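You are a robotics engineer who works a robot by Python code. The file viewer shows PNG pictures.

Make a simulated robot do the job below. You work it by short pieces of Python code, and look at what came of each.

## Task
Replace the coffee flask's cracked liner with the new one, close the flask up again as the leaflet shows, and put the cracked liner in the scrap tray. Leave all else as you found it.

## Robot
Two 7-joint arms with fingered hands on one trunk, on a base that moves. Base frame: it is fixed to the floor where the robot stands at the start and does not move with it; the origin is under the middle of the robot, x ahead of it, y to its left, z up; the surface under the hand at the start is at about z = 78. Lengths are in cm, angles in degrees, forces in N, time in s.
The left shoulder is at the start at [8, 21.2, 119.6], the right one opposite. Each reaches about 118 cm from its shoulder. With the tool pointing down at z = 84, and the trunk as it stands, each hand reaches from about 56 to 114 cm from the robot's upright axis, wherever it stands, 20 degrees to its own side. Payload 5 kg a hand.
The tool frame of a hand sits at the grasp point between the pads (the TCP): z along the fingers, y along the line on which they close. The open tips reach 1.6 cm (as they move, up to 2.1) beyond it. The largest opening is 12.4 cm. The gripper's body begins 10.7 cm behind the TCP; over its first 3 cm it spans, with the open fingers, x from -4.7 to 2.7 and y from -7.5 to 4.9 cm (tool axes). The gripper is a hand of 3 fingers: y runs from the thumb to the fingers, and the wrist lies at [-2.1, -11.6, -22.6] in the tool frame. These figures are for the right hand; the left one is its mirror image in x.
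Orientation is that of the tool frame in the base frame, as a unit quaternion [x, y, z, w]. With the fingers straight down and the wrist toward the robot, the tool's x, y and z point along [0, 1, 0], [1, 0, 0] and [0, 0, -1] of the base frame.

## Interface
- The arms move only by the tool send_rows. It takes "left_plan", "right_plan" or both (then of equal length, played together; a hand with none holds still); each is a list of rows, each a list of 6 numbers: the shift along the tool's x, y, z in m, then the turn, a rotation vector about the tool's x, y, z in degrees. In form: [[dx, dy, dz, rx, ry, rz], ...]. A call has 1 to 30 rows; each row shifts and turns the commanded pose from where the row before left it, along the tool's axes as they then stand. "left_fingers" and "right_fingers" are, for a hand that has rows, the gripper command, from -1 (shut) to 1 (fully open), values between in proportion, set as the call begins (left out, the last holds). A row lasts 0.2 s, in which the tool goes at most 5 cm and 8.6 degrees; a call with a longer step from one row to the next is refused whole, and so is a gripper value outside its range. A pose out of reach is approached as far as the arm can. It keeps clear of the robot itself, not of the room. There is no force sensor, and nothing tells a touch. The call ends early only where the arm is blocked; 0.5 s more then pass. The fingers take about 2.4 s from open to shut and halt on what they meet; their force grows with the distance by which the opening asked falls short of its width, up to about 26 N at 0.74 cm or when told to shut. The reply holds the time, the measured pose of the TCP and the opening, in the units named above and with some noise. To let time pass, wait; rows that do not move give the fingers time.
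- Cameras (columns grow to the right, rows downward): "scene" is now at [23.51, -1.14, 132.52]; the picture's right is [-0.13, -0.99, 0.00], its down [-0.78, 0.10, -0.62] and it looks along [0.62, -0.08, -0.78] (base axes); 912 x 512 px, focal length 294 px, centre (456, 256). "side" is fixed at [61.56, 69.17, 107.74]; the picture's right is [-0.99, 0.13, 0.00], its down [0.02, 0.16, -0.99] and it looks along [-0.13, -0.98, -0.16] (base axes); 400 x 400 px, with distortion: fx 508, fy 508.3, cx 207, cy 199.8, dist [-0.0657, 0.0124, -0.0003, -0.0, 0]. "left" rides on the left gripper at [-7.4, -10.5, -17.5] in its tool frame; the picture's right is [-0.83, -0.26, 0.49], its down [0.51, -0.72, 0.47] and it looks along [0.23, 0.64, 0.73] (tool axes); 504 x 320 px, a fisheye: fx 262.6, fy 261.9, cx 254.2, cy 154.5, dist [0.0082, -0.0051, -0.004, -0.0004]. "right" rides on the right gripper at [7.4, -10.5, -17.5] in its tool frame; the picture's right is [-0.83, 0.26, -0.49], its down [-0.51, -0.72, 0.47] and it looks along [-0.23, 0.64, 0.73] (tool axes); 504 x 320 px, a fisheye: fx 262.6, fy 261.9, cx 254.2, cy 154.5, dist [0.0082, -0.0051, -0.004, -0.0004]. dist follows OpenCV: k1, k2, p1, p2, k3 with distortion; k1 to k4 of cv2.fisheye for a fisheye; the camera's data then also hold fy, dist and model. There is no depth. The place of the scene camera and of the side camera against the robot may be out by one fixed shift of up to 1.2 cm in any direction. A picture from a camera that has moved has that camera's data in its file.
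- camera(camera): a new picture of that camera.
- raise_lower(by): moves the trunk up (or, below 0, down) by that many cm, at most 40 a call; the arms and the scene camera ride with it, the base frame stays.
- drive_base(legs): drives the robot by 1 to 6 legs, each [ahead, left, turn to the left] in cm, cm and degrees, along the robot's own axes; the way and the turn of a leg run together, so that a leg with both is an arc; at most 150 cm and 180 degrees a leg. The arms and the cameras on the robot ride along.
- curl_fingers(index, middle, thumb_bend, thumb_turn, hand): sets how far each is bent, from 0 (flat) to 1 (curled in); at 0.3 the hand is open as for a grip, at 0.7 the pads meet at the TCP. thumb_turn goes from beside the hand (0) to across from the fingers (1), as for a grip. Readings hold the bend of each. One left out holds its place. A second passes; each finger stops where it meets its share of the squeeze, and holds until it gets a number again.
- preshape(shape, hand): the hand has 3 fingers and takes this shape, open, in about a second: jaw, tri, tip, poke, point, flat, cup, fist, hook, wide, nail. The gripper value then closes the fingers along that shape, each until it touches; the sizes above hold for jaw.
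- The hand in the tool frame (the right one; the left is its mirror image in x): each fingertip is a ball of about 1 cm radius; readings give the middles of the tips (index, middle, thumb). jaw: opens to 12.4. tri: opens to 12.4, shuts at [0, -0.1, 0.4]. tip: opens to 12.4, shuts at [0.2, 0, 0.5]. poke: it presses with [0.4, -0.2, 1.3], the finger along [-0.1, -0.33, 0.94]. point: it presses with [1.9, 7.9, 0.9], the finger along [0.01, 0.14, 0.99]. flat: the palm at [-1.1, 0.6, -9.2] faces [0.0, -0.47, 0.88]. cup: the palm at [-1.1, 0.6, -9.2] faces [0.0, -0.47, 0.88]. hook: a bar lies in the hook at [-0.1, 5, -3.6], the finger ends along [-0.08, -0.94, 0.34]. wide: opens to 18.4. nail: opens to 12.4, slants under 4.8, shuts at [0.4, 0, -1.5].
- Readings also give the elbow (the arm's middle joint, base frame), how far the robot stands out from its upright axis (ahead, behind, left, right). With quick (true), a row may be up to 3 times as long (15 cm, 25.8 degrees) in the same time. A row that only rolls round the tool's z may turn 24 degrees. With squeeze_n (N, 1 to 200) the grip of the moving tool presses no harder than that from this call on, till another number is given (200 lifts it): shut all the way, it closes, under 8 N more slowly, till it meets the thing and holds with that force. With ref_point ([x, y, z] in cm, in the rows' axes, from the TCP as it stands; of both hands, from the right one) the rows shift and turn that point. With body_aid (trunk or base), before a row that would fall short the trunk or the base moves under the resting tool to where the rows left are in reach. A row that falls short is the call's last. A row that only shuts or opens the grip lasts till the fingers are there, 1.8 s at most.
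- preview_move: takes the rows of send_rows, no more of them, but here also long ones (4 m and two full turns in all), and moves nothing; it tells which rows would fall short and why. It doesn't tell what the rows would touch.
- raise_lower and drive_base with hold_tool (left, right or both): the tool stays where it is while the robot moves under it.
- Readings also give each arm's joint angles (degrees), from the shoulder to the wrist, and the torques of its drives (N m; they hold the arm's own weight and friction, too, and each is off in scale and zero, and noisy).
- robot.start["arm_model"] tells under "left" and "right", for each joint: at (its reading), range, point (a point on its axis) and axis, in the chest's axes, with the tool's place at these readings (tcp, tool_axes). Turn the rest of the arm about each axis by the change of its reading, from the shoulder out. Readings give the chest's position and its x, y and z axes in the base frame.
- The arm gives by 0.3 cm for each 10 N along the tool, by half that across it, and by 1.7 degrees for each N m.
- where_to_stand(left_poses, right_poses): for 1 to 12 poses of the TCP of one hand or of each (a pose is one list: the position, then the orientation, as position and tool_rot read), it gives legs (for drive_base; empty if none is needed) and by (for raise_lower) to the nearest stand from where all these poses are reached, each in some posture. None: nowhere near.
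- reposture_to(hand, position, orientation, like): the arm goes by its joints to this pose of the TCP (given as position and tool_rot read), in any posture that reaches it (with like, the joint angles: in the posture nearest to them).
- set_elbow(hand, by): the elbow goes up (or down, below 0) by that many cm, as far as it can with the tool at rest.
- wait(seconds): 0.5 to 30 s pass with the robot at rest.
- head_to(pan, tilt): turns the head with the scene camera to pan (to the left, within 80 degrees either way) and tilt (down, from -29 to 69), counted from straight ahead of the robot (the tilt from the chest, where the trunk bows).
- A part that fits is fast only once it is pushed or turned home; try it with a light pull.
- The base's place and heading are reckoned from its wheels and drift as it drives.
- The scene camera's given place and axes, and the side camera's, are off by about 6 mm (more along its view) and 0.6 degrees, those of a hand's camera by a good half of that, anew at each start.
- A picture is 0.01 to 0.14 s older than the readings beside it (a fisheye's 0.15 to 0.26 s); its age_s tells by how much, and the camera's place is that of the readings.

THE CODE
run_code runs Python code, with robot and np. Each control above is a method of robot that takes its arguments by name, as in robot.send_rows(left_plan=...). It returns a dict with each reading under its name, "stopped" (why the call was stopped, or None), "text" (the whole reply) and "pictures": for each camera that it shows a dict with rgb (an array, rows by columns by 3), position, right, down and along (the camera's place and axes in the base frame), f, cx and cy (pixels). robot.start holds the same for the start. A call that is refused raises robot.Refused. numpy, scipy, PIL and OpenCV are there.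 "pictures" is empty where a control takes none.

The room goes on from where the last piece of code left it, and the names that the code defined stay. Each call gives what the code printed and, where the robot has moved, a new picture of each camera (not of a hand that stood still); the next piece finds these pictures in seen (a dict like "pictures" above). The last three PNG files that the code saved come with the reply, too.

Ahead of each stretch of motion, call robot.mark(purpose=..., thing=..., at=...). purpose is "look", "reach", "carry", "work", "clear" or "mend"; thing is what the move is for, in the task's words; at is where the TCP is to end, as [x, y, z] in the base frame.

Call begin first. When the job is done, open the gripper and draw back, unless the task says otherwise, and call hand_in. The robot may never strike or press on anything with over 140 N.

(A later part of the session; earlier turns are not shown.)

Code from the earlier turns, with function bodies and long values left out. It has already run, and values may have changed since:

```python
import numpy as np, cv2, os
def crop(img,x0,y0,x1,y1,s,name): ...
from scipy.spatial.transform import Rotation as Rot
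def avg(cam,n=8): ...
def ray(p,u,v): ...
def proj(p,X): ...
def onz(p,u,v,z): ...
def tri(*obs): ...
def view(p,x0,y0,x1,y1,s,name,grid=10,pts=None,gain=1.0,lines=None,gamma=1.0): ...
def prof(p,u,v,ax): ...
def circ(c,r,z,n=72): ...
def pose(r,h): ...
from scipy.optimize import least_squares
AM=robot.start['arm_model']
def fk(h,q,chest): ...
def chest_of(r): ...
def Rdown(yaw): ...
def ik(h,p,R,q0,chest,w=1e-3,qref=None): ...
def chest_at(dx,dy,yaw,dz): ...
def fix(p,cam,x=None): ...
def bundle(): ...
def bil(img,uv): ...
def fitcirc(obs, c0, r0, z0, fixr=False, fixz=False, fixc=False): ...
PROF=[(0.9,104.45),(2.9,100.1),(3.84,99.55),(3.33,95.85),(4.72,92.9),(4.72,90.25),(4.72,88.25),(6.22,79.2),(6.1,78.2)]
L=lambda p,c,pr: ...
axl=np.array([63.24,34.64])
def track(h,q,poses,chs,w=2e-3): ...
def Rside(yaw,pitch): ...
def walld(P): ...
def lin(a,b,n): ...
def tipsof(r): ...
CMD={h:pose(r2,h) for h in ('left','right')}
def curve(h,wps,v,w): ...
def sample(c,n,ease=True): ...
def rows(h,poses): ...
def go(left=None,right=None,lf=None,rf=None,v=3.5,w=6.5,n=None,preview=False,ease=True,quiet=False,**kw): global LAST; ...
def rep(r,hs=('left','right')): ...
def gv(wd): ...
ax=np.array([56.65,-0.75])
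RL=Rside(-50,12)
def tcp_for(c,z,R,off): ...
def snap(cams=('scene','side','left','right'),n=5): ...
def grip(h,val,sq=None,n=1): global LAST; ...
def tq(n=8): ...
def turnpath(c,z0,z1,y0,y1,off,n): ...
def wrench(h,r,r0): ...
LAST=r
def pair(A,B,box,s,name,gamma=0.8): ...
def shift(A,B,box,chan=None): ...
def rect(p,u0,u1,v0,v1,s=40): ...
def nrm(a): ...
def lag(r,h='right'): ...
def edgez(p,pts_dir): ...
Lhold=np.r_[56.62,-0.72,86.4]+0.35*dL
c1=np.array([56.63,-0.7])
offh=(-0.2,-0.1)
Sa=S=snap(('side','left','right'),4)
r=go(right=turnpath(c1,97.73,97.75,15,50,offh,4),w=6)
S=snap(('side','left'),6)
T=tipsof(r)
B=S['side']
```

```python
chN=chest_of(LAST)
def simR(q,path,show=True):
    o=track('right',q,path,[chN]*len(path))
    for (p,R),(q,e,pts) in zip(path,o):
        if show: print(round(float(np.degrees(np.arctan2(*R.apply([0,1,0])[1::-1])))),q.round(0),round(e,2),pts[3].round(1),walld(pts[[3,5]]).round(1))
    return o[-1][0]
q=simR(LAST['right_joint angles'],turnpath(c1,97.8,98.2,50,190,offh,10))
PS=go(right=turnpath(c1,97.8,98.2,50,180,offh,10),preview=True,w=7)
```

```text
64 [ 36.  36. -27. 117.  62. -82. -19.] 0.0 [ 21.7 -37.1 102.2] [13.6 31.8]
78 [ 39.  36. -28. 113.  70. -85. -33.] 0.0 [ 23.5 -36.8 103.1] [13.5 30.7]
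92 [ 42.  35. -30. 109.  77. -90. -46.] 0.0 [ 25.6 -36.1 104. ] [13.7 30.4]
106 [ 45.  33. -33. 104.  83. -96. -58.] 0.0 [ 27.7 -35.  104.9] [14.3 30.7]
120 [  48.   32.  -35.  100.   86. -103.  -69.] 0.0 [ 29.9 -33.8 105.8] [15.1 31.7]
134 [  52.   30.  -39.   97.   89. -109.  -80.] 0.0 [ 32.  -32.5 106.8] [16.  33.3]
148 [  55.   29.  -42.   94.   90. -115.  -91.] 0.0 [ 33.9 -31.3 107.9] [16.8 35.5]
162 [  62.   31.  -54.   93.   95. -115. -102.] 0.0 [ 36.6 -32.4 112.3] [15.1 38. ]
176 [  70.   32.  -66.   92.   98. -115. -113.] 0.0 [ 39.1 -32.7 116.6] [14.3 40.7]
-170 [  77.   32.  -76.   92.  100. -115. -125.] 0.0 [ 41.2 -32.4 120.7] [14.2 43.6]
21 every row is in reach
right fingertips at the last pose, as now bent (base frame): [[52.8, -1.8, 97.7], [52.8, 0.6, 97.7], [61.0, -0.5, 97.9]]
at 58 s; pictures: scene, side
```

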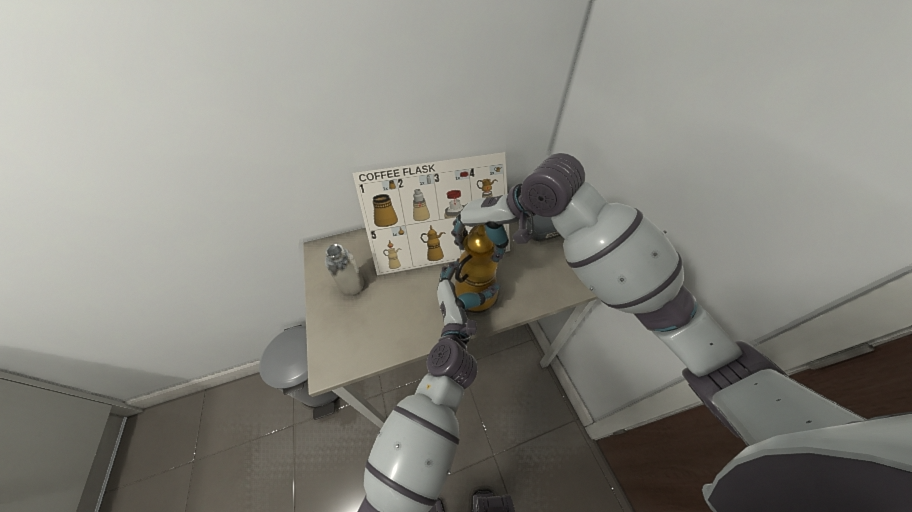

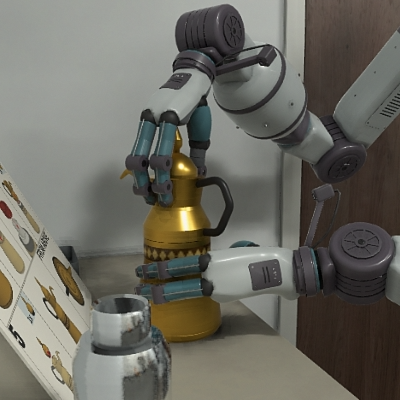

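```python
robot.mark(purpose='work',thing='head of the coffee flask (unscrew it)',at=[56.5,-0.6,98.1])
y=50; z=97.75
for y1 in (72,94,112,130):
    z1=98.05+(y1-50)*0.001
    r=go(right=turnpath(c1,z,z1,y,y1,offh,3),left=[(Lhold+[0,0,-0.2],RL)],w=7.5,ease=False,quiet=True); y,z=y1,z1
    rep(r); wd=walld(r['right_elbow'])[0]; print('yaw',y,'lag',round(lag(r),2),'wall',wd.round(1))
    if lag(r)<0.13 or wd<12.3 or r['stopped']: break
S=snap(('side','left'),6)
pair(Sa['side'],S['side'],(100,115,260,300),4.5,'a.png')
pair(Sa['left'],S['left'],(200,0,504,260),3,'b.png')
```

```text
t 58.5 left p [56.91 -1.1  86.31] err [ 0.07 -0.11  0.11] rot [-0.1 -0.1  0.1] w 9.47 elbow [-3.81, 32.14, 88.89] q [-0.3, 2.4, -31.9, 104.6, -57.3, -23.6, 137.4] tq [6.91, -6.46, -0.04, 14.02, -0.33, -0.55, -0.23]
t 58.5 right p [56.7  -0.46 97.77] err [ 0.23  0.08 -0.3 ] rot [ 0.1 -0.4 -0.4] w 5.84 elbow [22.82, -37.6, 103.39] q [37.9, 36.6, -28.9, 114.9, 67.0, -82.6, -26.7] tq [27.77, 7.69, 15.82, 8.68, 1.08, 1.59, -0.08]
yaw 72 lag 0.3 wall 12.8
t 59.5 left p [56.97 -1.03 86.35] err [ 0.13 -0.04  0.15] rot [-0.1 -0.2 -0. ] w 9.47 elbow [-3.81, 32.14, 88.89] q [-0.2, 2.4, -32.0, 104.6, -57.4, -23.6, 137.4] tq [7.17, -5.82, 0.97, 14.44, -0.38, -0.59, -0.23]
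t 59.5 right p [56.57 -0.51 97.91] err [ 0.15  0.1  -0.18] rot [ 0.4 -0.3 -0.4] w 5.84 elbow [26.33, -36.37, 104.55] q [42.8, 35.5, -31.7, 108.3, 78.8, -89.4, -47.4] tq [29.98, 7.3, 14.52, 6.84, 1.33, 0.99, -0.04]
yaw 94 lag 0.18 wall 13.3
t 60.5 left p [56.97 -1.05 86.36] err [ 0.13 -0.06  0.16] rot [-0.1 -0.2 -0. ] w 9.47 elbow [-3.81, 32.14, 88.89] q [-0.2, 2.4, -32.0, 104.6, -57.4, -23.6, 137.3] tq [6.7, -6.21, 1.72, 13.98, -0.5, -0.76, -0.09]
t 60.5 right p [56.48 -0.65 97.93] err [ 0.07  0.03 -0.18] rot [ 0.4 -0.  -0.6] w 5.84 elbow [28.5, -35.29, 105.79] q [47.3, 33.9, -35.1, 102.8, 85.6, -97.1, -62.6] tq [33.23, 6.45, 15.5, 7.59, 1.72, 0.13, 0.08]
yaw 112 lag 0.18 wall 13.9
t 61.6 left p [57.   -1.04 86.35] err [ 0.16 -0.05  0.15] rot [-0.1 -0.2 -0. ] w 9.47 elbow [-4.0, 32.17, 89.04] q [-0.1, 2.4, -32.0, 104.6, -57.3, -23.6, 137.3] tq [5.78, -6.65, 1.03, 13.73, -0.56, -0.59, -0.12]
t 61.6 right p [56.51 -0.68 97.94] err [ 0.1   0.07 -0.19] rot [ 0.  -0.1 -0.3] w 5.83 elbow [32.33, -35.61, 110.04] q [55.6, 35.0, -45.7, 97.9, 93.3, -100.9, -76.8] tq [36.37, 6.14, 17.05, 6.06, 1.34, -0.49, -0.03]
yaw 130 lag 0.19 wall 12.8
at 62 s; pictures: scene, right, side, a.png, b.png
```

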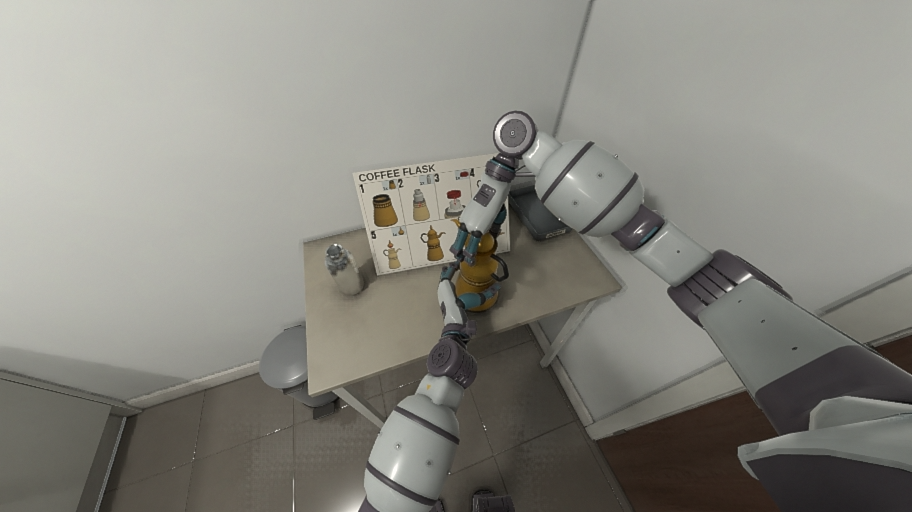

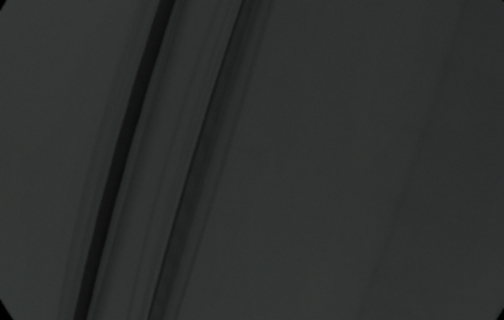

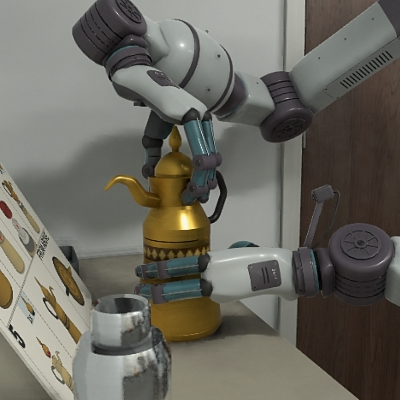

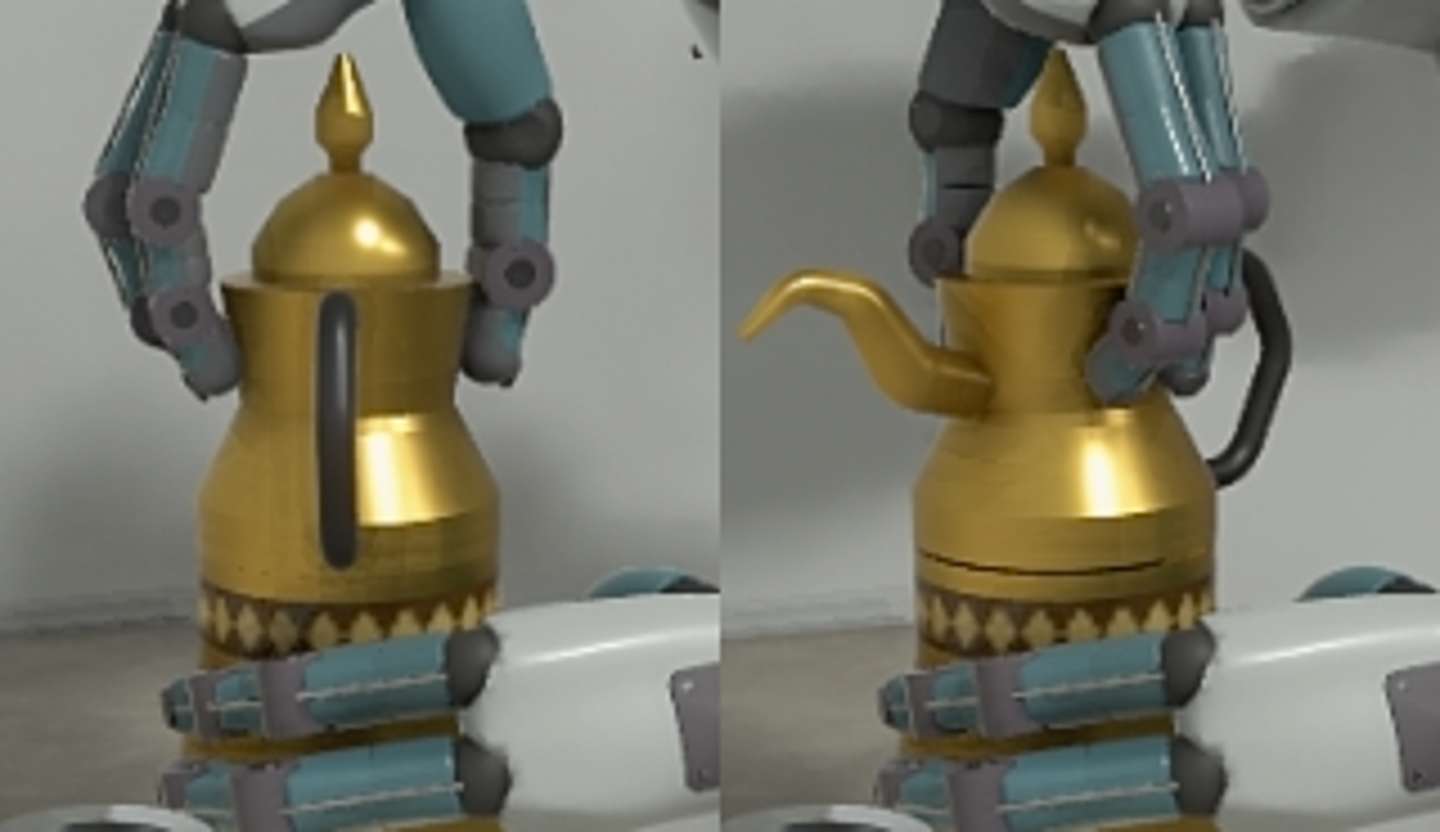

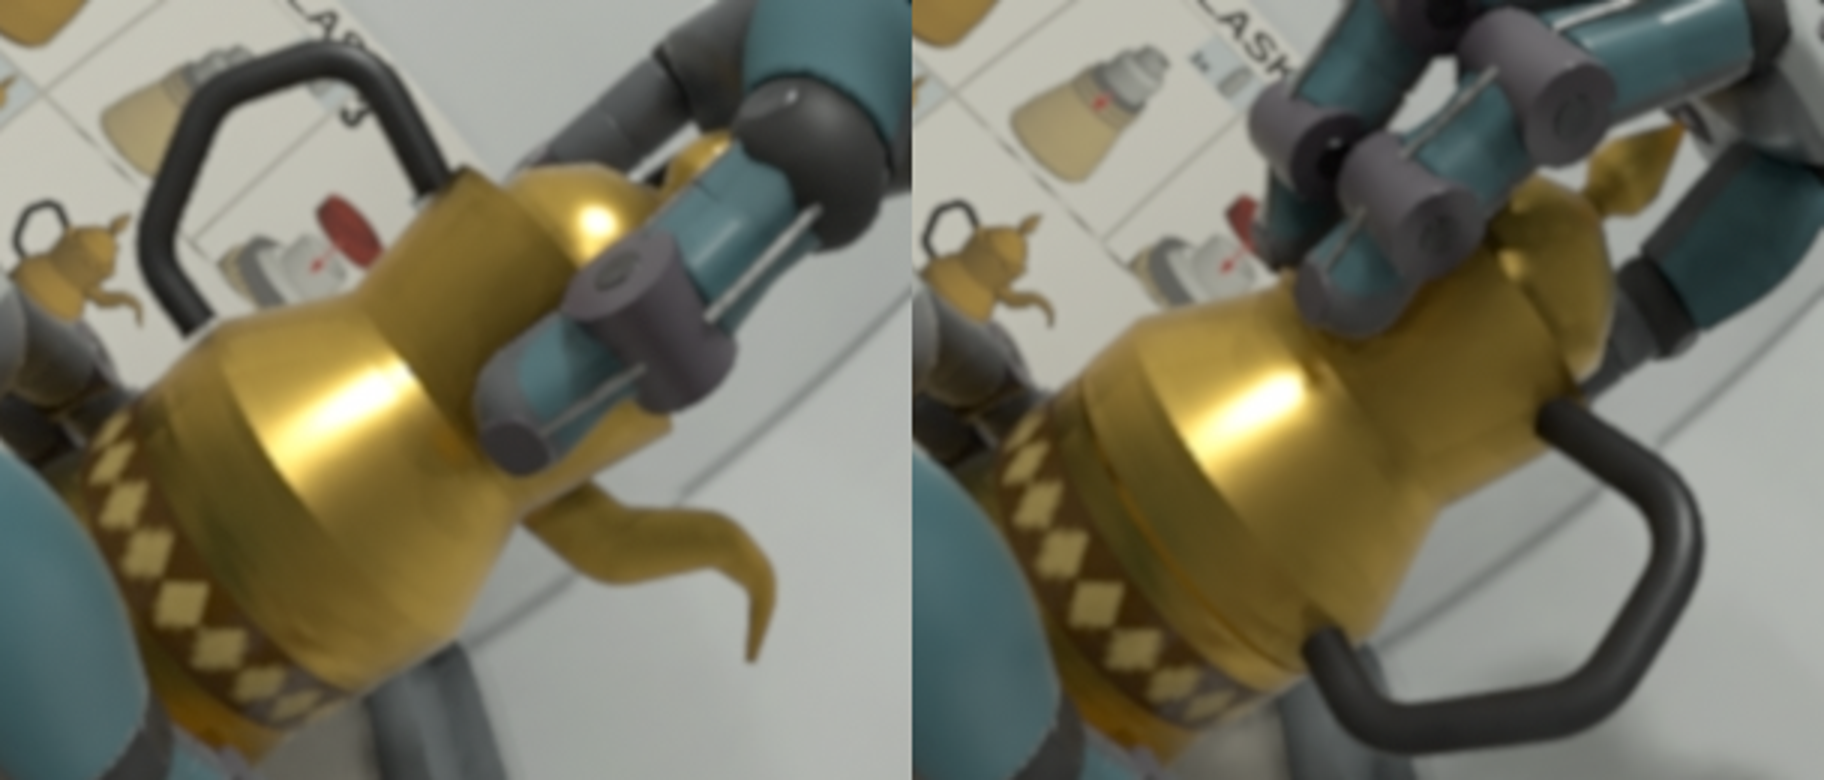

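```python
def camgap(h,q,ch):
    p,R,pts=fk(h,q,ch); c=p+R@np.array([7.4 if h=='right' else -7.4,-10.5,-17.5])
    a=pts[4]; b=pts[5]; # forearm axis
    m=AM[h]; 
    q2=np.array(q,float); d=(b-a)/np.linalg.norm(b-a)
    t=(c-b)@d; return round(float(np.linalg.norm(c-b-t*d)),1),round(float(-t),1)
for q in ([35.0,32.1,-22.4,121.2,54.9,-88.3,-10.1],[37.9,36.6,-28.9,114.9,67.0,-82.6,-26.7],[42.8,35.5,-31.7,108.3,78.8,-89.4,-47.4],[47.3,33.9,-35.1,102.8,85.6,-97.1,-62.6],[55.6,35.0,-45.7,97.9,93.3,-100.9,-76.8]):
    print(camgap('right',q,chN))
q=simR(LAST['right_joint angles'],turnpath(c1,103.5,103.5,130,-20,offh,10))
print()
q=simR(q,turnpath(c1,103.5,98,-20,-20,offh,2))
q=simR(q,turnpath(c1,98,98,-20,100,offh,8))
view(S['side'],60,0,330,200,5,'a.png',grid=0)
```

```text
(10.2, 3.7)
(9.3, 5.6)
(6.8, 8.4)
(4.3, 10.0)
(2.8, 10.5)
115 [ 56.  37. -41. 104.  93. -96. -61.] 0.0 [ 31.7 -37.6 111.1] [11.  31.3]
100 [ 52.  40. -39. 108.  88. -89. -48.] 0.0 [ 29.6 -39.2 110.3] [ 9.9 30.5]
85 [ 49.  41. -37. 113.  81. -84. -34.] 0.0 [ 27.5 -40.4 109.6] [ 9.1 30.5]
70 [ 46.  42. -35. 118.  72. -80. -19.] 0.0 [ 25.7 -41.1 108.7] [ 8.8 31.2]
55 [ 43.  42. -33. 122.  62. -80.  -3.] 0.0 [ 24.5 -40.9 107.5] [ 9.2 32.8]
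40 [ 41.  40. -33. 126.  50. -83.  13.] 0.0 [ 23.8 -39.9 106. ] [10.3 34.9]
25 [ 40.  38. -33. 128.  39. -89.  27.] 0.0 [ 23.7 -38.1 104.4] [12.1 37.5]
10 [ 39.  34. -34. 130.  28. -98.  40.] 0.0 [ 24.3 -35.6 102.8] [14.4 40.5]
-5 [  40.   30.  -35.  130.   18. -107.   50.] 0.0 [ 25.3 -32.7 101.4] [17.1 43.5]
-20 [  44.   29.  -41.  129.   13. -115.   65.] 0.0 [ 27.7 -31.8 102.5] [17.5 46.4]

-20 [  41.   30.  -42.  128.   12. -112.   66.] 0.0 [ 26.2 -32.3 101.8] [17.3 46.4]
-20 [  39.   31.  -43.  127.   10. -109.   66.] 0.0 [ 24.7 -32.7 101.1] [17.2 46.4]
-5 [ 39.  35. -42. 128.  18. -99.  56.] 0.0 [ 23.7 -36.1 102.7] [14.1 43.5]
10 [ 39.  40. -42. 128.  26. -88.  45.] 0.0 [ 22.9 -39.1 104.6] [11.4 40.5]
25 [ 40.  43. -41. 126.  37. -79.  31.] 0.0 [ 22.4 -41.4 106.5] [ 9.2 37.5]
40 [ 42.  46. -42. 123.  48. -73.  15.] 0.0 [ 22.6 -42.9 108.2] [ 7.7 34.9]
55 [ 44.  46. -42. 120.  60. -70.  -2.] 0.0 [ 23.3 -43.4 109.4] [ 7.1 32.8]
70 [ 46.  46. -42. 115.  72. -71. -20.] 0.0 [ 24.5 -43.  109.9] [ 7.2 31.2]
85 [ 49.  44. -43. 111.  81. -76. -37.] 0.0 [ 26.3 -41.9 110.1] [ 7.9 30.5]
100 [ 51.  42. -45. 106.  88. -83. -52.] 0.0 [ 28.3 -40.4 110.4] [ 9.  30.5]
at 62 s; pictures: a.png
```

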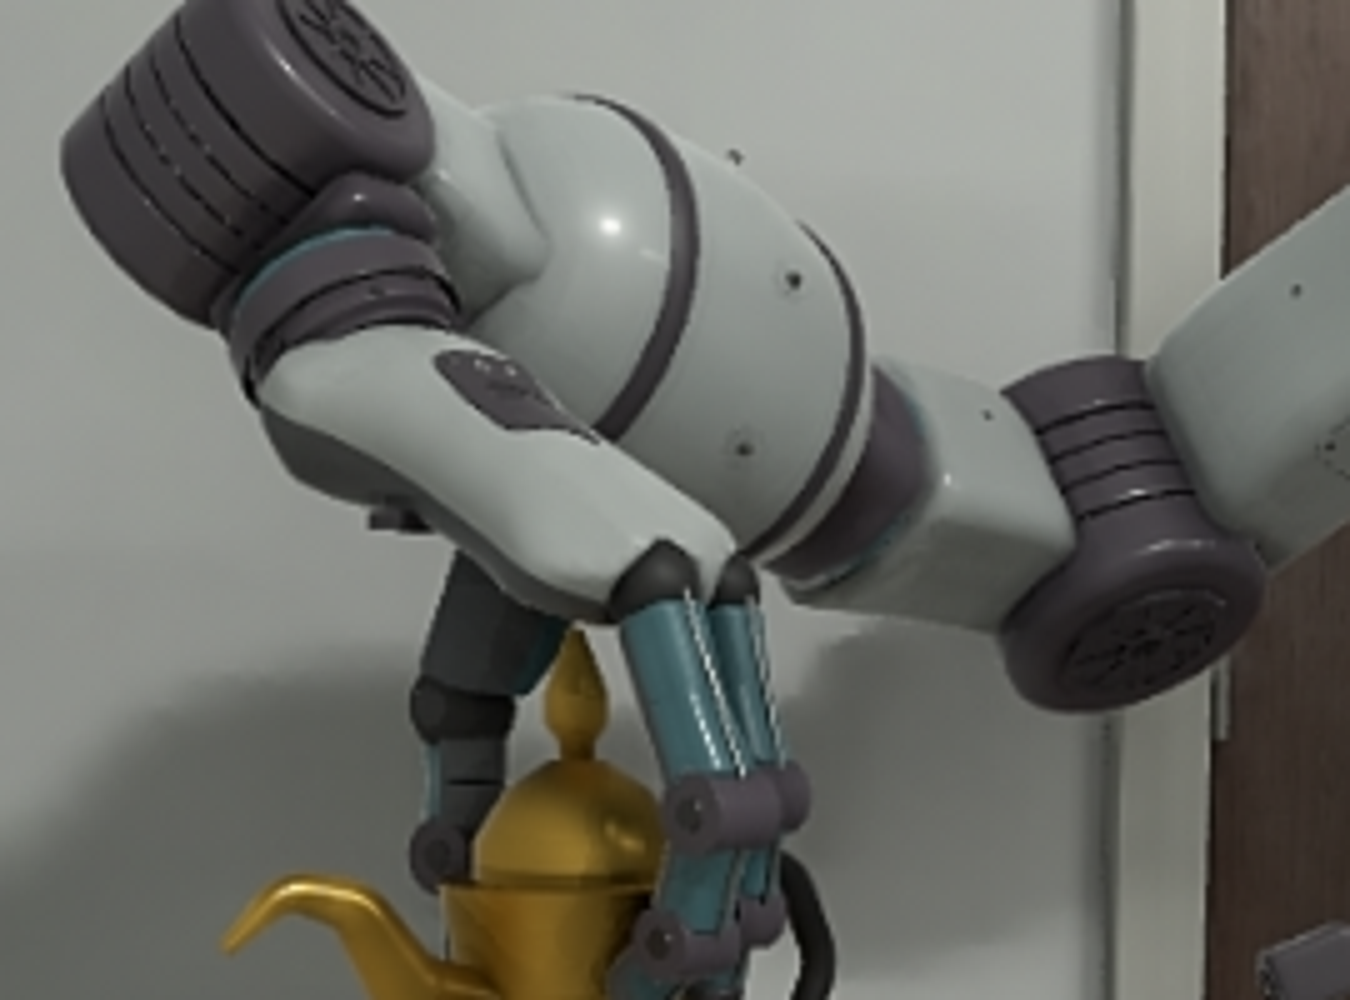

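```python
def ik_sw(h,p,R,q0,chest,ez):
    rg=np.array(AM[h]['range']); lo,hi=rg[:,0]-0.3,rg[:,1]+0.3
    q0=np.clip(np.array(q0,float),lo+1e-3,hi-1e-3); Rm=R.as_matrix()
    def f(q):
        a,b,pts=fk(h,q,chest); u,_,vt=np.linalg.svd(b@Rm.T)
        return np.r_[a-p,30*Rot.from_matrix(u@vt).as_rotvec(),0.1*(pts[3][2]-ez)]
    s=least_squares(f,q0,bounds=(lo,hi),max_nfev=60); return s.x,np.linalg.norm(s.fun[:6])
q55=[35.0,32.1,-22.4,121.2,54.9,-88.3,-10.1]
for dx,dy,ez in [(0,0,100),(-10,6,106),(-10,6,111),(-16,8,113),(-16,8,118),(-22,8,120)]:
    ch=(chN[0]+[dx,dy,0],chN[1]); q,e=ik_sw('right',tcp_for(c1,98,Rdown(55),offh),Rdown(55),q55,ch,ez)
    out=[]
    for ys in ([40,20,0,-20,-40,-60],[70,90,110,130]):
        o=track('right',q,[(tcp_for(c1,98,Rdown(y),offh),Rdown(y)) for y in ys],[ch]*9)
        out+=[(y,int(round(qq[5])),int(round(walld(pts[3])[0])),camgap('right',qq,ch)[0]) for y,(qq,e,pts) in zip(ys,o)]
    oL=track('left',LAST['left_joint angles'],[(Lhold,RL)]*3,[(chN[0]+np.array([dx,dy,0])*t,chN[1]) for t in (.33,.66,1)])
    print((dx,dy,ez),sorted(out),'left',oL[-1][0].round(),oL[-1][2][3].round())
```

```text
(0, 0, 100) [(-60, -115, 51, 10.3), (-40, -115, 40, 10.4), (-20, -110, 30, 10.3), (0, -101, 26, 10.6), (20, -92, 21, 10.8), (40, -87, 18, 10.7), (70, -87, 15, 9.1), (90, -93, 15, 6.8), (110, -101, 16, 3.9), (130, -110, 17, 1.1)] left [ -0.   3. -32. 105. -57. -24. 137.] [-4. 32. 89.]
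(-10, 6, 106) [(-60, -115, 48, 10.0), (-40, -112, 33, 9.6), (-20, -101, 30, 9.8), (0, -91, 26, 10.3), (20, -82, 23, 10.8), (40, -77, 20, 10.7), (70, -81, 20, 8.6), (90, -90, 21, 5.9), (110, -100, 22, 3.1), (130, -109, 23, 2.5)] left [ 11.  -5. -32.  91. -57. -24. 138.] [-4. 32. 89.]
(-10, 6, 111) [(-60, -115, 48, 10.0), (-40, -112, 28, 9.0), (-20, -99, 24, 9.0), (0, -87, 20, 9.5), (20, -76, 18, 10.4), (40, -70, 16, 10.8), (70, -73, 16, 9.4), (90, -83, 17, 6.9), (110, -94, 19, 4.1), (130, -104, 21, 3.1)] left [ 11.  -5. -32.  91. -57. -24. 138.] [-4. 32. 89.]
(-16, 8, 113) [(-60, -115, 27, 8.4), (-40, -106, 29, 8.5), (-20, -94, 26, 8.6), (0, -82, 23, 9.5), (20, -72, 20, 10.5), (40, -67, 19, 10.8), (70, -73, 20, 8.9), (90, -83, 22, 6.3), (110, -95, 24, 3.9), (130, -105, 26, 4.1)] left [ 18.  -8. -30.  81. -59. -22. 140.] [-5. 31. 91.]
(-16, 8, 118) [(-60, -115, 27, 8.4), (-40, -104, 25, 7.6), (-20, -90, 21, 7.4), (0, -77, 19, 8.5), (20, -65, 17, 10.0), (40, -59, 16, 10.8), (70, -66, 18, 9.5), (90, -77, 20, 7.1), (110, -89, 22, 4.8), (130, -101, 25, 4.7)] left [ 18.  -8. -30.  81. -59. -22. 140.] [-5. 31. 91.]
(-22, 8, 120) [(-60, -109, 30, 7.7), (-40, -97, 26, 6.7), (-20, -84, 23, 6.9), (0, -71, 21, 8.4), (20, -61, 19, 10.0), (40, -56, 19, 10.8), (70, -66, 21, 9.2), (90, -78, 24, 6.8), (110, -90, 27, 5.0), (130, -102, 31, 5.8)] left [ 25. -10. -27.  73. -60. -19. 142.] [-5. 30. 92.]
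at 62 s; pictures: none, as the robot has not moved
```

```python
robot.mark(purpose='reach',thing='head of the coffee flask (new grip for the next turn)',at=[56.7,-0.4,98.0])
r=go(right=[(tcp_for(c1,97.95,Rdown(130),offh),Rdown(130))],left=[(Lhold,RL)],n=2,rf=gv(10.5),quiet=True)
r=robot.drive_base(legs=[[-12,6,0]],hold_tool='both'); LAST=r; print(r['text']); rep(r)
S=snap(('side','left','scene'),6); T=tipsof(r)
view(S['side'],90,70,290,350,4,'a.png',lines=L(S['side'],ax,PROF),pts=proj(S['side'],T),gamma=0.8)
view(S['left'],100,0,504,320,3,'b.png',lines=L(S['left'],ax,PROF),pts=proj(S['left'],T),gamma=0.8,grid=20)
B=S['side'];print('band',shift(Sa['side'],B,(150,249,190,257),1),'base',shift(Sa['side'],B,(185,315,225,345)))
```

```text
time: 66.1
left_position: [56.94, -0.83, 86.43]
left_tool_rot: [0.33, 0.704, -0.268, 0.569]
left_width: 9.47
left_shape: jaw
left_bend: [0.42, 0.37, 0.4, 0.99]
left_fingertips: [[-0.93, 5.24, 0.54], [1.49, 5.99, 0.55], [0.07, -5.57, 0.34]]
left_joint angles: [13.9, -5.2, -31.2, 88.2, -56.4, -23.0, 137.6]
left_joint torques: [18.52, -12.12, 1.22, 16.22, -0.68, -0.16, -0.08]
left_elbow: [-4.26, 32.03, 89.78]
right_position: [56.52, -0.61, 98.04]
right_tool_rot: [-0.339, 0.941, -0.002, 0.001]
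right_width: 10.64
right_shape: jaw
right_bend: [0.36, 0.36, 0.36, 0.98]
right_fingertips: [[0.84, 6.22, 0.49], [-1.6, 6.25, 0.44], [-0.02, -6.37, 0.41]]
right_joint angles: [64.5, 30.5, -46.1, 74.5, 91.5, -106.2, -92.0]
right_joint torques: [38.01, 3.22, 13.07, 6.34, 1.18, -0.02, -0.01]
right_elbow: [25.99, -26.23, 113.9]
trunk travel left (down, up): [-54.9, 1.4]
robot x, y, heading: [-11.85, 17.22, -0.2]
stands out: [83.9, 26.0, 28.3, 52.9]
chest position: [-12.19, 17.03, 136.99]
chest axes: [[0.9842, 0.0004, -0.1769], [-0.0004, 1.0, 0.0], [0.1769, 0.0, 0.9842]]
head pan, tilt: [-7.6, 51.6]
t 66.1 left p [56.94 -0.83 86.43] err [0.1  0.16 0.03] rot [-0.   0.1 -0.3] w 9.47 elbow [-4.26, 32.03, 89.78] q [13.9, -5.2, -31.2, 88.2, -56.4, -23.0, 137.6] tq [18.52, -12.12, 1.22, 16.22, -0.68, -0.16, -0.08]
t 66.1 right p [56.52 -0.61 98.04] err [0.11 0.14 0.09] rot [-0.2 -0.2 -0.4] w 10.64 elbow [25.99, -26.23, 113.9] q [64.5, 30.5, -46.1, 74.5, 91.5, -106.2, -92.0] tq [38.01, 3.22, 13.07, 6.34, 1.18, -0.02, -0.01]
band [-0.03  0.01] base [-0.03  0.01]
at 66 s; pictures: scene, right, side, a.png, b.png
```

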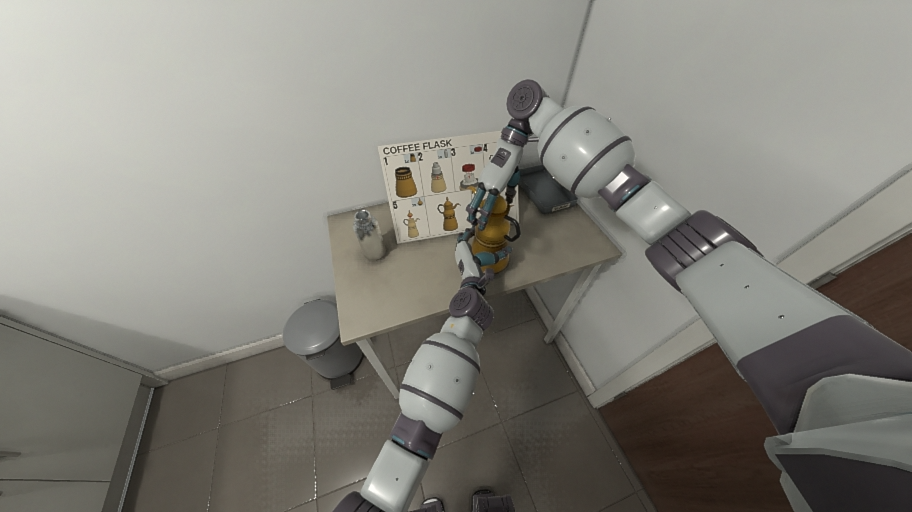

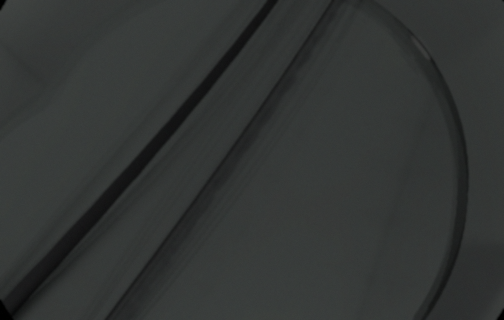

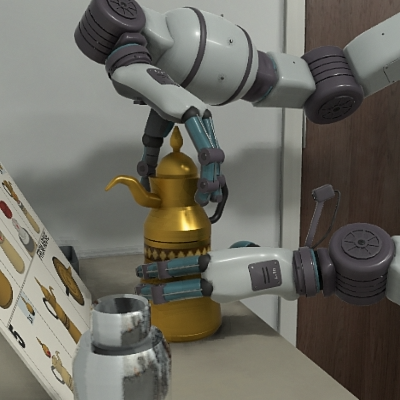

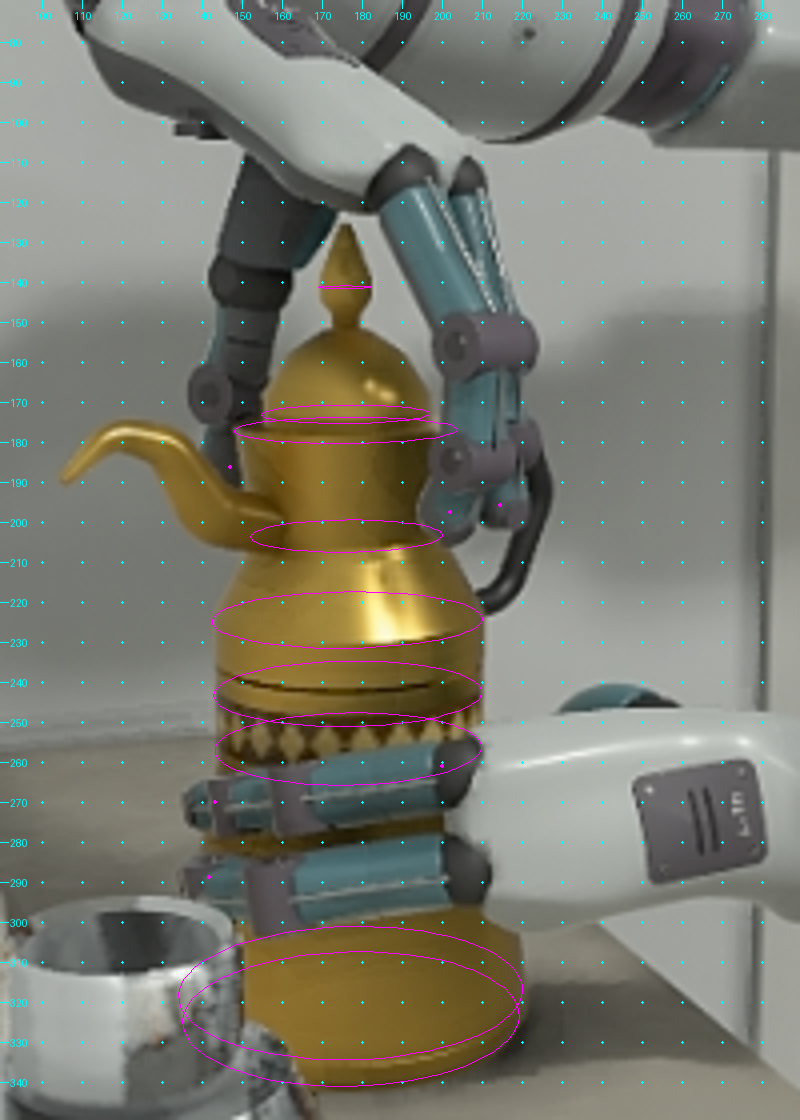

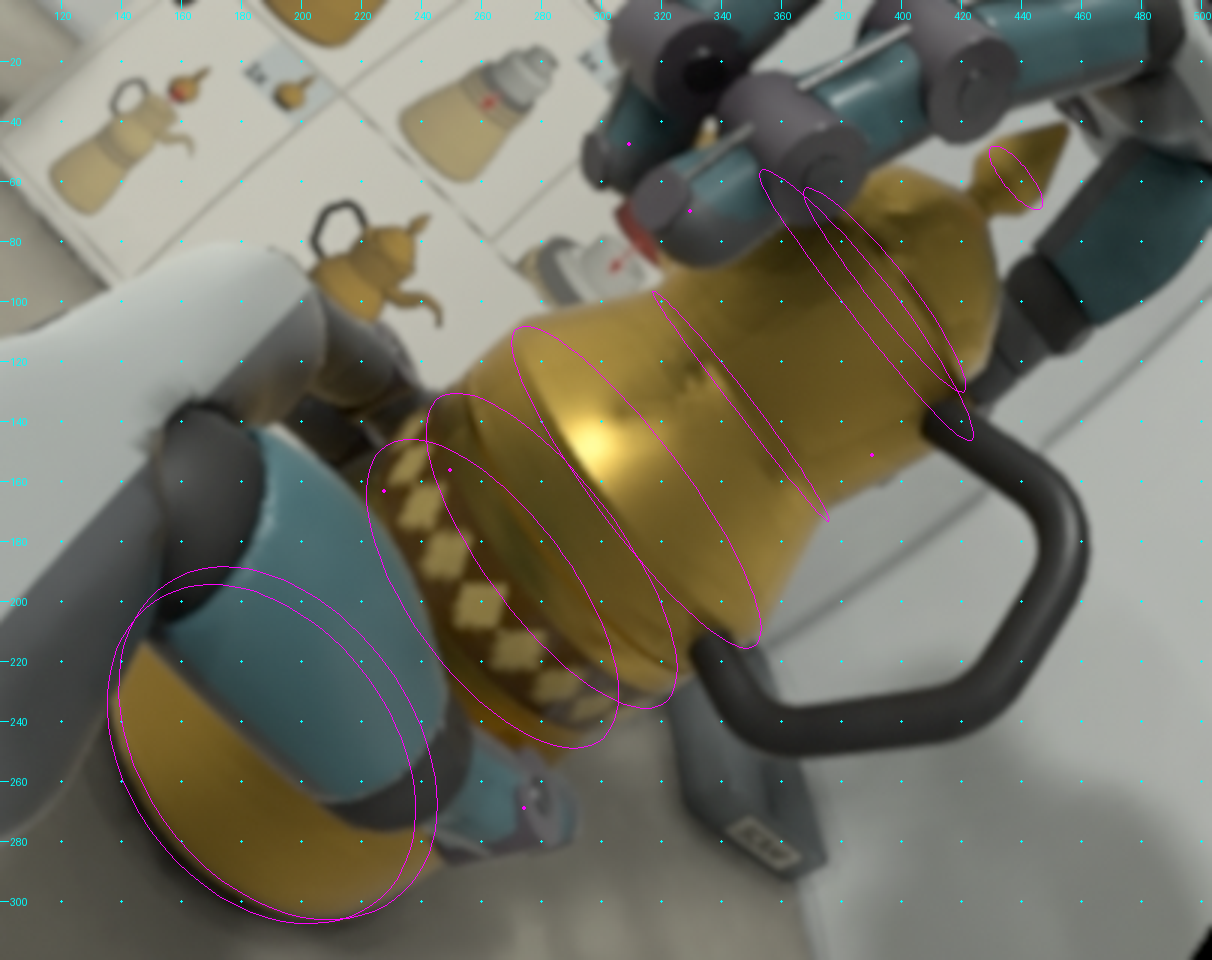

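```python
DR=Rot.from_euler('z',-0.25,degrees=True); DT=np.array([0.08,0.15,0]); DC=np.array([56.63,-0.7,0])
drift=lambda p: DR.apply(np.array(p,float)-DC)+DC+DT
_fix=fix
def fix(p,cam,x=None):
    q=_fix(p,cam,x)
    if cam=='side':
        q['position']=drift(q['position'])
        for k in ('right','down','along'): q[k]=DR.apply(q[k])
    return q
for h in CMD: CMD[h]=(drift(CMD[h][0]),DR*CMD[h][1])
Lhold,RL=CMD['left']
ax=c1=np.array([56.71,-0.56]); axl=drift(np.r_[axl,0])[:2]
def spout_az(p,u,v):
    a=np.radians(np.arange(-180,180,0.25)); X=np.stack([ax[0]+11.05*np.cos(a),ax[1]+11.05*np.sin(a),np.full(len(a),98.7)],1)
    d=np.linalg.norm(proj(p,X)-[u,v],axis=1); i=d.argmin(); return np.degrees(a[i]),d[i]
print('spout',spout_az(S['side'],105.3,189.5))
def play(left=None,right=None,lf=None,rf=None,preview=False,quiet=False,**kw):
    global LAST
    PS={h:x for h,x in (('left',left),('right',right)) if x is not None}
    n=max(len(x) for x in PS.values()); PS={h:list(x)+[x[-1]]*(n-len(x)) for h,x in PS.items()}
    a={h+'_plan':[[0.0 if abs(v)<1e-9 else v for v in row] for row in rows(h,PS[h])] for h in PS}
    if preview: print(robot.preview_move(**a)['text']); return
    if lf is not None: a['left_fingers']=lf
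    if rf is not None: a['right_fingers']=rf
    r=robot.send_rows(**a,**kw); LAST=r
    for h in PS: CMD[h]=PS[h][-1]
    if r['stopped']: print('STOPPED',r['stopped'])
    if not quiet: rep(r,list(PS))
    return r
def regrip_path(y0,y1,z0,z1,zt=103.4):
    s=np.sign(y1-y0); P=[]
    for dy,f in ((3,.2),(9,.55),(17,.85),(25,1)): 
        R=Rdown(y0+s*dy); P.append((tcp_for(c1,z0+(zt-z0)*f,R,offh),R))
    ya,yb=y0+s*25,y1-s*16; n=int(np.ceil(abs(yb-ya)/16)); p=np.r_[c1,zt]; P[-1]=(p,P[-1][1])
    for y in np.linspace(ya,yb,n+1)[1:]: P.append((p,Rdown(y)))
    for dy,f in ((8,.85),(3,.5),(0.5,.15),(0,0)):
        R=Rdown(y1-s*dy); P.append((tcp_for(c1,z1+(zt-z1)*f,R,offh),R))
    return P
chN=chest_of(LAST)
PP=regrip_path(130,-27,98,97.95)
q=simR(LAST['right_joint angles'],PP)
play(right=PP,preview=True)
```

```text
spout (np.float64(33.25), np.float64(1.209814327702743))
127 [  64.   31.  -45.   76.   92. -105.  -89.] 0.0 [ 25.5 -26.7 113.9] [22.9 32.6]
121 [  64.   32.  -43.   78.   92. -103.  -83.] 0.0 [ 25.  -27.6 114. ] [22.2 31.9]
113 [  63.   34.  -42.   82.   92. -100.  -75.] 0.0 [ 24.2 -28.7 114. ] [21.3 31.2]
105 [ 62.  35. -40.  84.  91. -96. -67.] 0.0 [ 23.4 -29.6 113.7] [20.5 30.7]
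90 [ 59.  37. -38.  90.  87. -89. -54.] 0.0 [ 21.3 -31.3 112.6] [19.3 30.4]
76 [ 56.  39. -36.  95.  81. -83. -40.] 0.0 [ 19.3 -32.6 111.7] [18.4 30.8]
62 [ 53.  40. -34. 100.  73. -79. -24.] 0.0 [ 17.6 -33.5 110.8] [17.9 31.9]
47 [ 50.  40. -33. 105.  62. -77.  -8.] 0.0 [ 16.3 -33.7 109.7] [18.  33.7]
33 [ 48.  40. -32. 109.  51. -79.   8.] 0.0 [ 15.6 -33.1 108.5] [18.7 36.1]
18 [ 47.  38. -32. 112.  40. -84.  23.] 0.0 [ 15.5 -31.9 107.1] [19.9 38.8]
3 [ 46.  35. -32. 114.  30. -91.  36.] 0.0 [ 16.  -30.  105.9] [21.7 41.7]
-11 [ 47.  32. -33. 114.  21. -99.  48.] 0.0 [ 17.  -27.6 104.8] [23.8 44.7]
-19 [  47.   30.  -34.  113.   16. -103.   54.] 0.0 [ 17.4 -26.  104.1] [25.3 46.4]
-24 [  45.   28.  -35.  112.   12. -104.   58.] 0.0 [ 17.  -25.1 103.2] [26.2 47.3]
-27 [  44.   28.  -35.  111.   10. -103.   60.] 0.0 [ 16.4 -24.7 102.4] [26.8 47.7]
-27 [  44.   28.  -36.  110.   10. -103.   61.] 0.0 [ 16.1 -24.6 102.2] [26.9 47.8]
every row is in reach
right fingertips at the last pose, as now bent (base frame): [[63.0, -2.5, 97.5], [61.9, -4.7, 97.5], [51.4, 2.5, 97.6]]
at 66 s; pictures: scene, side
```

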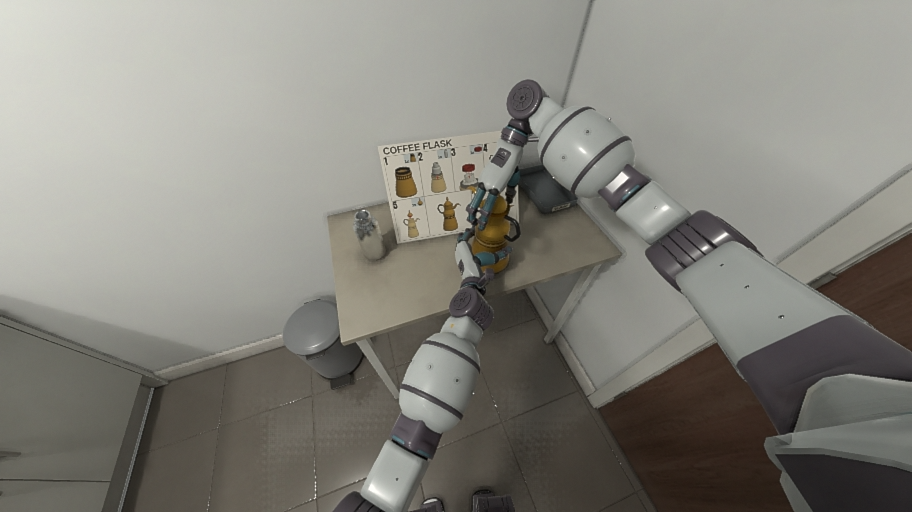

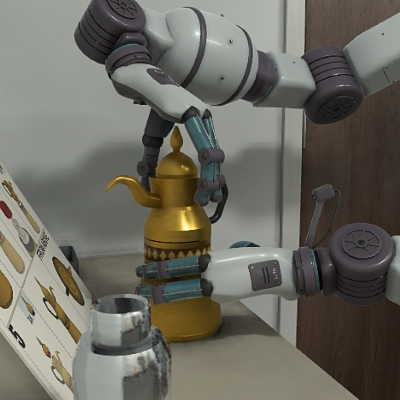

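```python
r=play(right=regrip_path(130,-22,98,97.9))
print('wall',walld(r['right_elbow']))
r=grip('right',-1)
Sa2=S=snap(('side','left'),4); T=tipsof(r)
view(S['side'],90,90,290,300,5,'a.png',lines=L(S['side'],ax,PROF),pts=proj(S['side'],T),gamma=0.8)
chN=chest_of(LAST); q=simR(LAST['right_joint angles'],turnpath(c1,98.2,98.3,-22,82,offh,6))
```

```text
t 69.6 right p [56.89 -0.2  98.17] err [0.01 0.21 0.27] rot [-0.2  0.  -0.3] w 10.64 elbow [17.65, -29.2, 106.47] q [49.1, 34.6, -44.1, 110.7, 18.0, -98.0, 65.1] tq [27.73, 5.15, 13.92, 5.57, -0.99, 0.66, -0.21]
wall [22.10465]
t 72.6 right p [57.05 -0.36 98.  ] err [0.17 0.05 0.1 ] rot [-0.2 -0.1 -0.2] w 5.92 elbow [17.29, -29.41, 106.21] q [49.0, 34.7, -44.1, 110.8, 18.0, -97.8, 65.0] tq [28.15, 4.07, 12.86, 7.34, -0.98, 0.81, -0.02]
[[0.92, 3.73, 0.57], [-1.61, 3.83, 0.5], [-0.02, -4.48, 0.34]] [0.52, 0.52, 0.49, 1.0]
-5 [ 49.  39. -44. 112.  27. -87.  51.] 0.0 [ 16.  -32.5 108.1] [19.2 43.5]
13 [ 49.  43. -44. 111.  37. -76.  35.] 0.0 [ 15.1 -34.8 109.8] [17.2 40. ]
30 [ 50.  45. -44. 108.  50. -69.  15.] 0.0 [ 14.9 -36.1 111.1] [15.9 36.7]
47 [ 52.  45. -43. 103.  64. -67.  -7.] 0.0 [ 15.5 -36.2 111.9] [15.7 33.9]
65 [ 54.  43. -43.  98.  77. -71. -29.] 0.0 [ 17.  -35.2 112.2] [16.4 31.8]
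82 [ 57.  41. -43.  91.  85. -78. -48.] 0.0 [ 19.1 -33.5 112.5] [17.6 30.7]
at 73 s; pictures: scene, right, side, a.png
```

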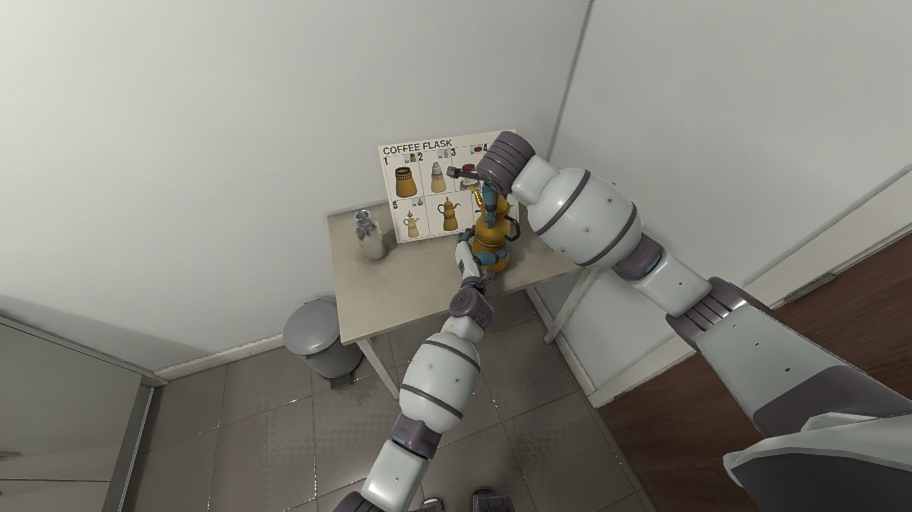

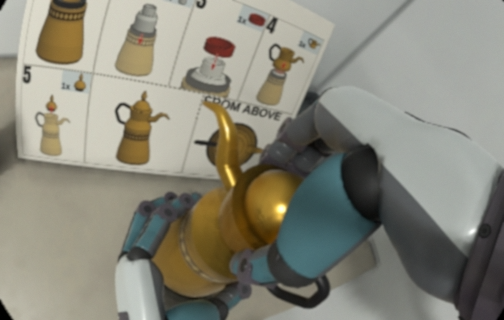

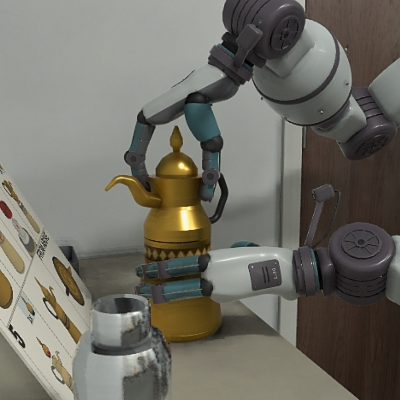

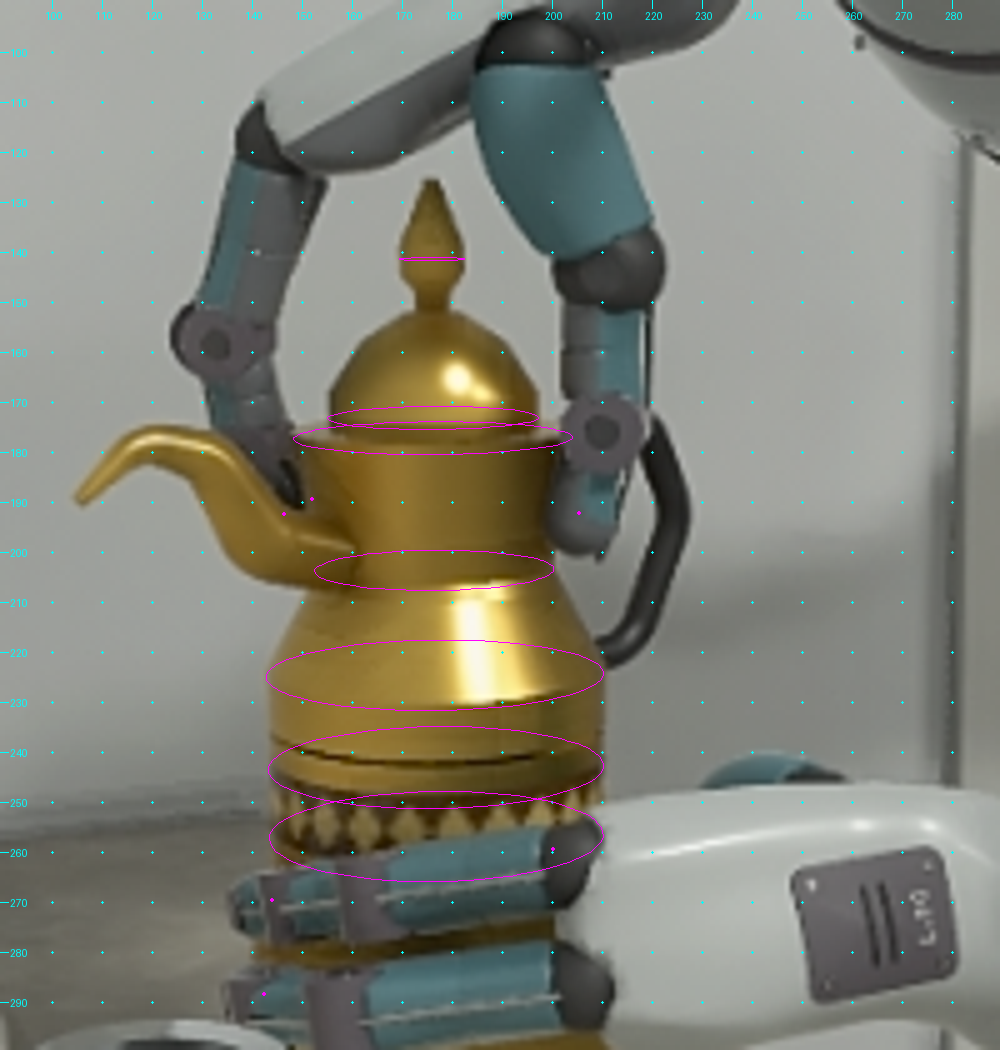

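```python
robot.mark(purpose='work',thing='head of the coffee flask (unscrew it)',at=[56.5,-0.4,98.4])
y=-22; z=97.9
for y1 in (-1,20,41,62,80):
    z1=98.28+(y1+22)*0.001
    r=play(right=turnpath(c1,z,z1,y,y1,offh,3),left=[(Lhold+[0,0,-0.2],RL)],quiet=True); y,z=y1,z1
    wd=walld(r['right_elbow'])[0]; print('yaw',y,'lag',round(lag(r),2),'left',round(lag(r,'left'),2),'z',r['right_position'],'wall',wd.round(1))
    if lag(r)<0.08 or wd<12.3 or r['stopped']: break
rep(r)
S=snap(('side','left'),6)
pair(Sa2['side'],S['side'],(100,115,260,300),4.5,'a.png')
pair(Sa2['left'],S['left'],(200,0,504,260),3,'b.png')
```

```text
yaw -1 lag 0.24 left -0.2 z [56.99, -0.26, 98.06] wall 18.6
yaw 20 lag 0.3 left -0.3 z [56.96, -0.3, 98.02] wall 16.5
yaw 41 lag 0.27 left -0.31 z [56.95, -0.32, 98.07] wall 15.3
yaw 62 lag 0.22 left -0.27 z [56.71, -0.39, 98.14] wall 15.2
yaw 80 lag 0.2 left -0.29 z [56.7, -0.33, 98.18] wall 16.4
t 77.7 left p [57.12 -1.01 86.49] err [ 0.2  -0.17  0.29] rot [ 0.1 -0.1  0.3] w 9.41 elbow [-3.59, 32.51, 89.69] q [14.6, -4.3, -32.4, 88.1, -57.4, -24.2, 139.6] tq [17.59, -11.2, 0.71, 15.24, -0.4, -0.14, -0.11]
t 77.7 right p [56.7  -0.33 98.18] err [ 0.17  0.1  -0.2 ] rot [ 0.2 -0.5 -0.2] w 5.79 elbow [19.06, -34.76, 113.69] q [58.4, 42.8, -46.9, 92.2, 86.6, -74.3, -45.9] tq [37.34, 8.06, 17.79, 5.06, 1.17, 1.32, -0.07]
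at 78 s; pictures: scene, right, side, a.png, b.png
```

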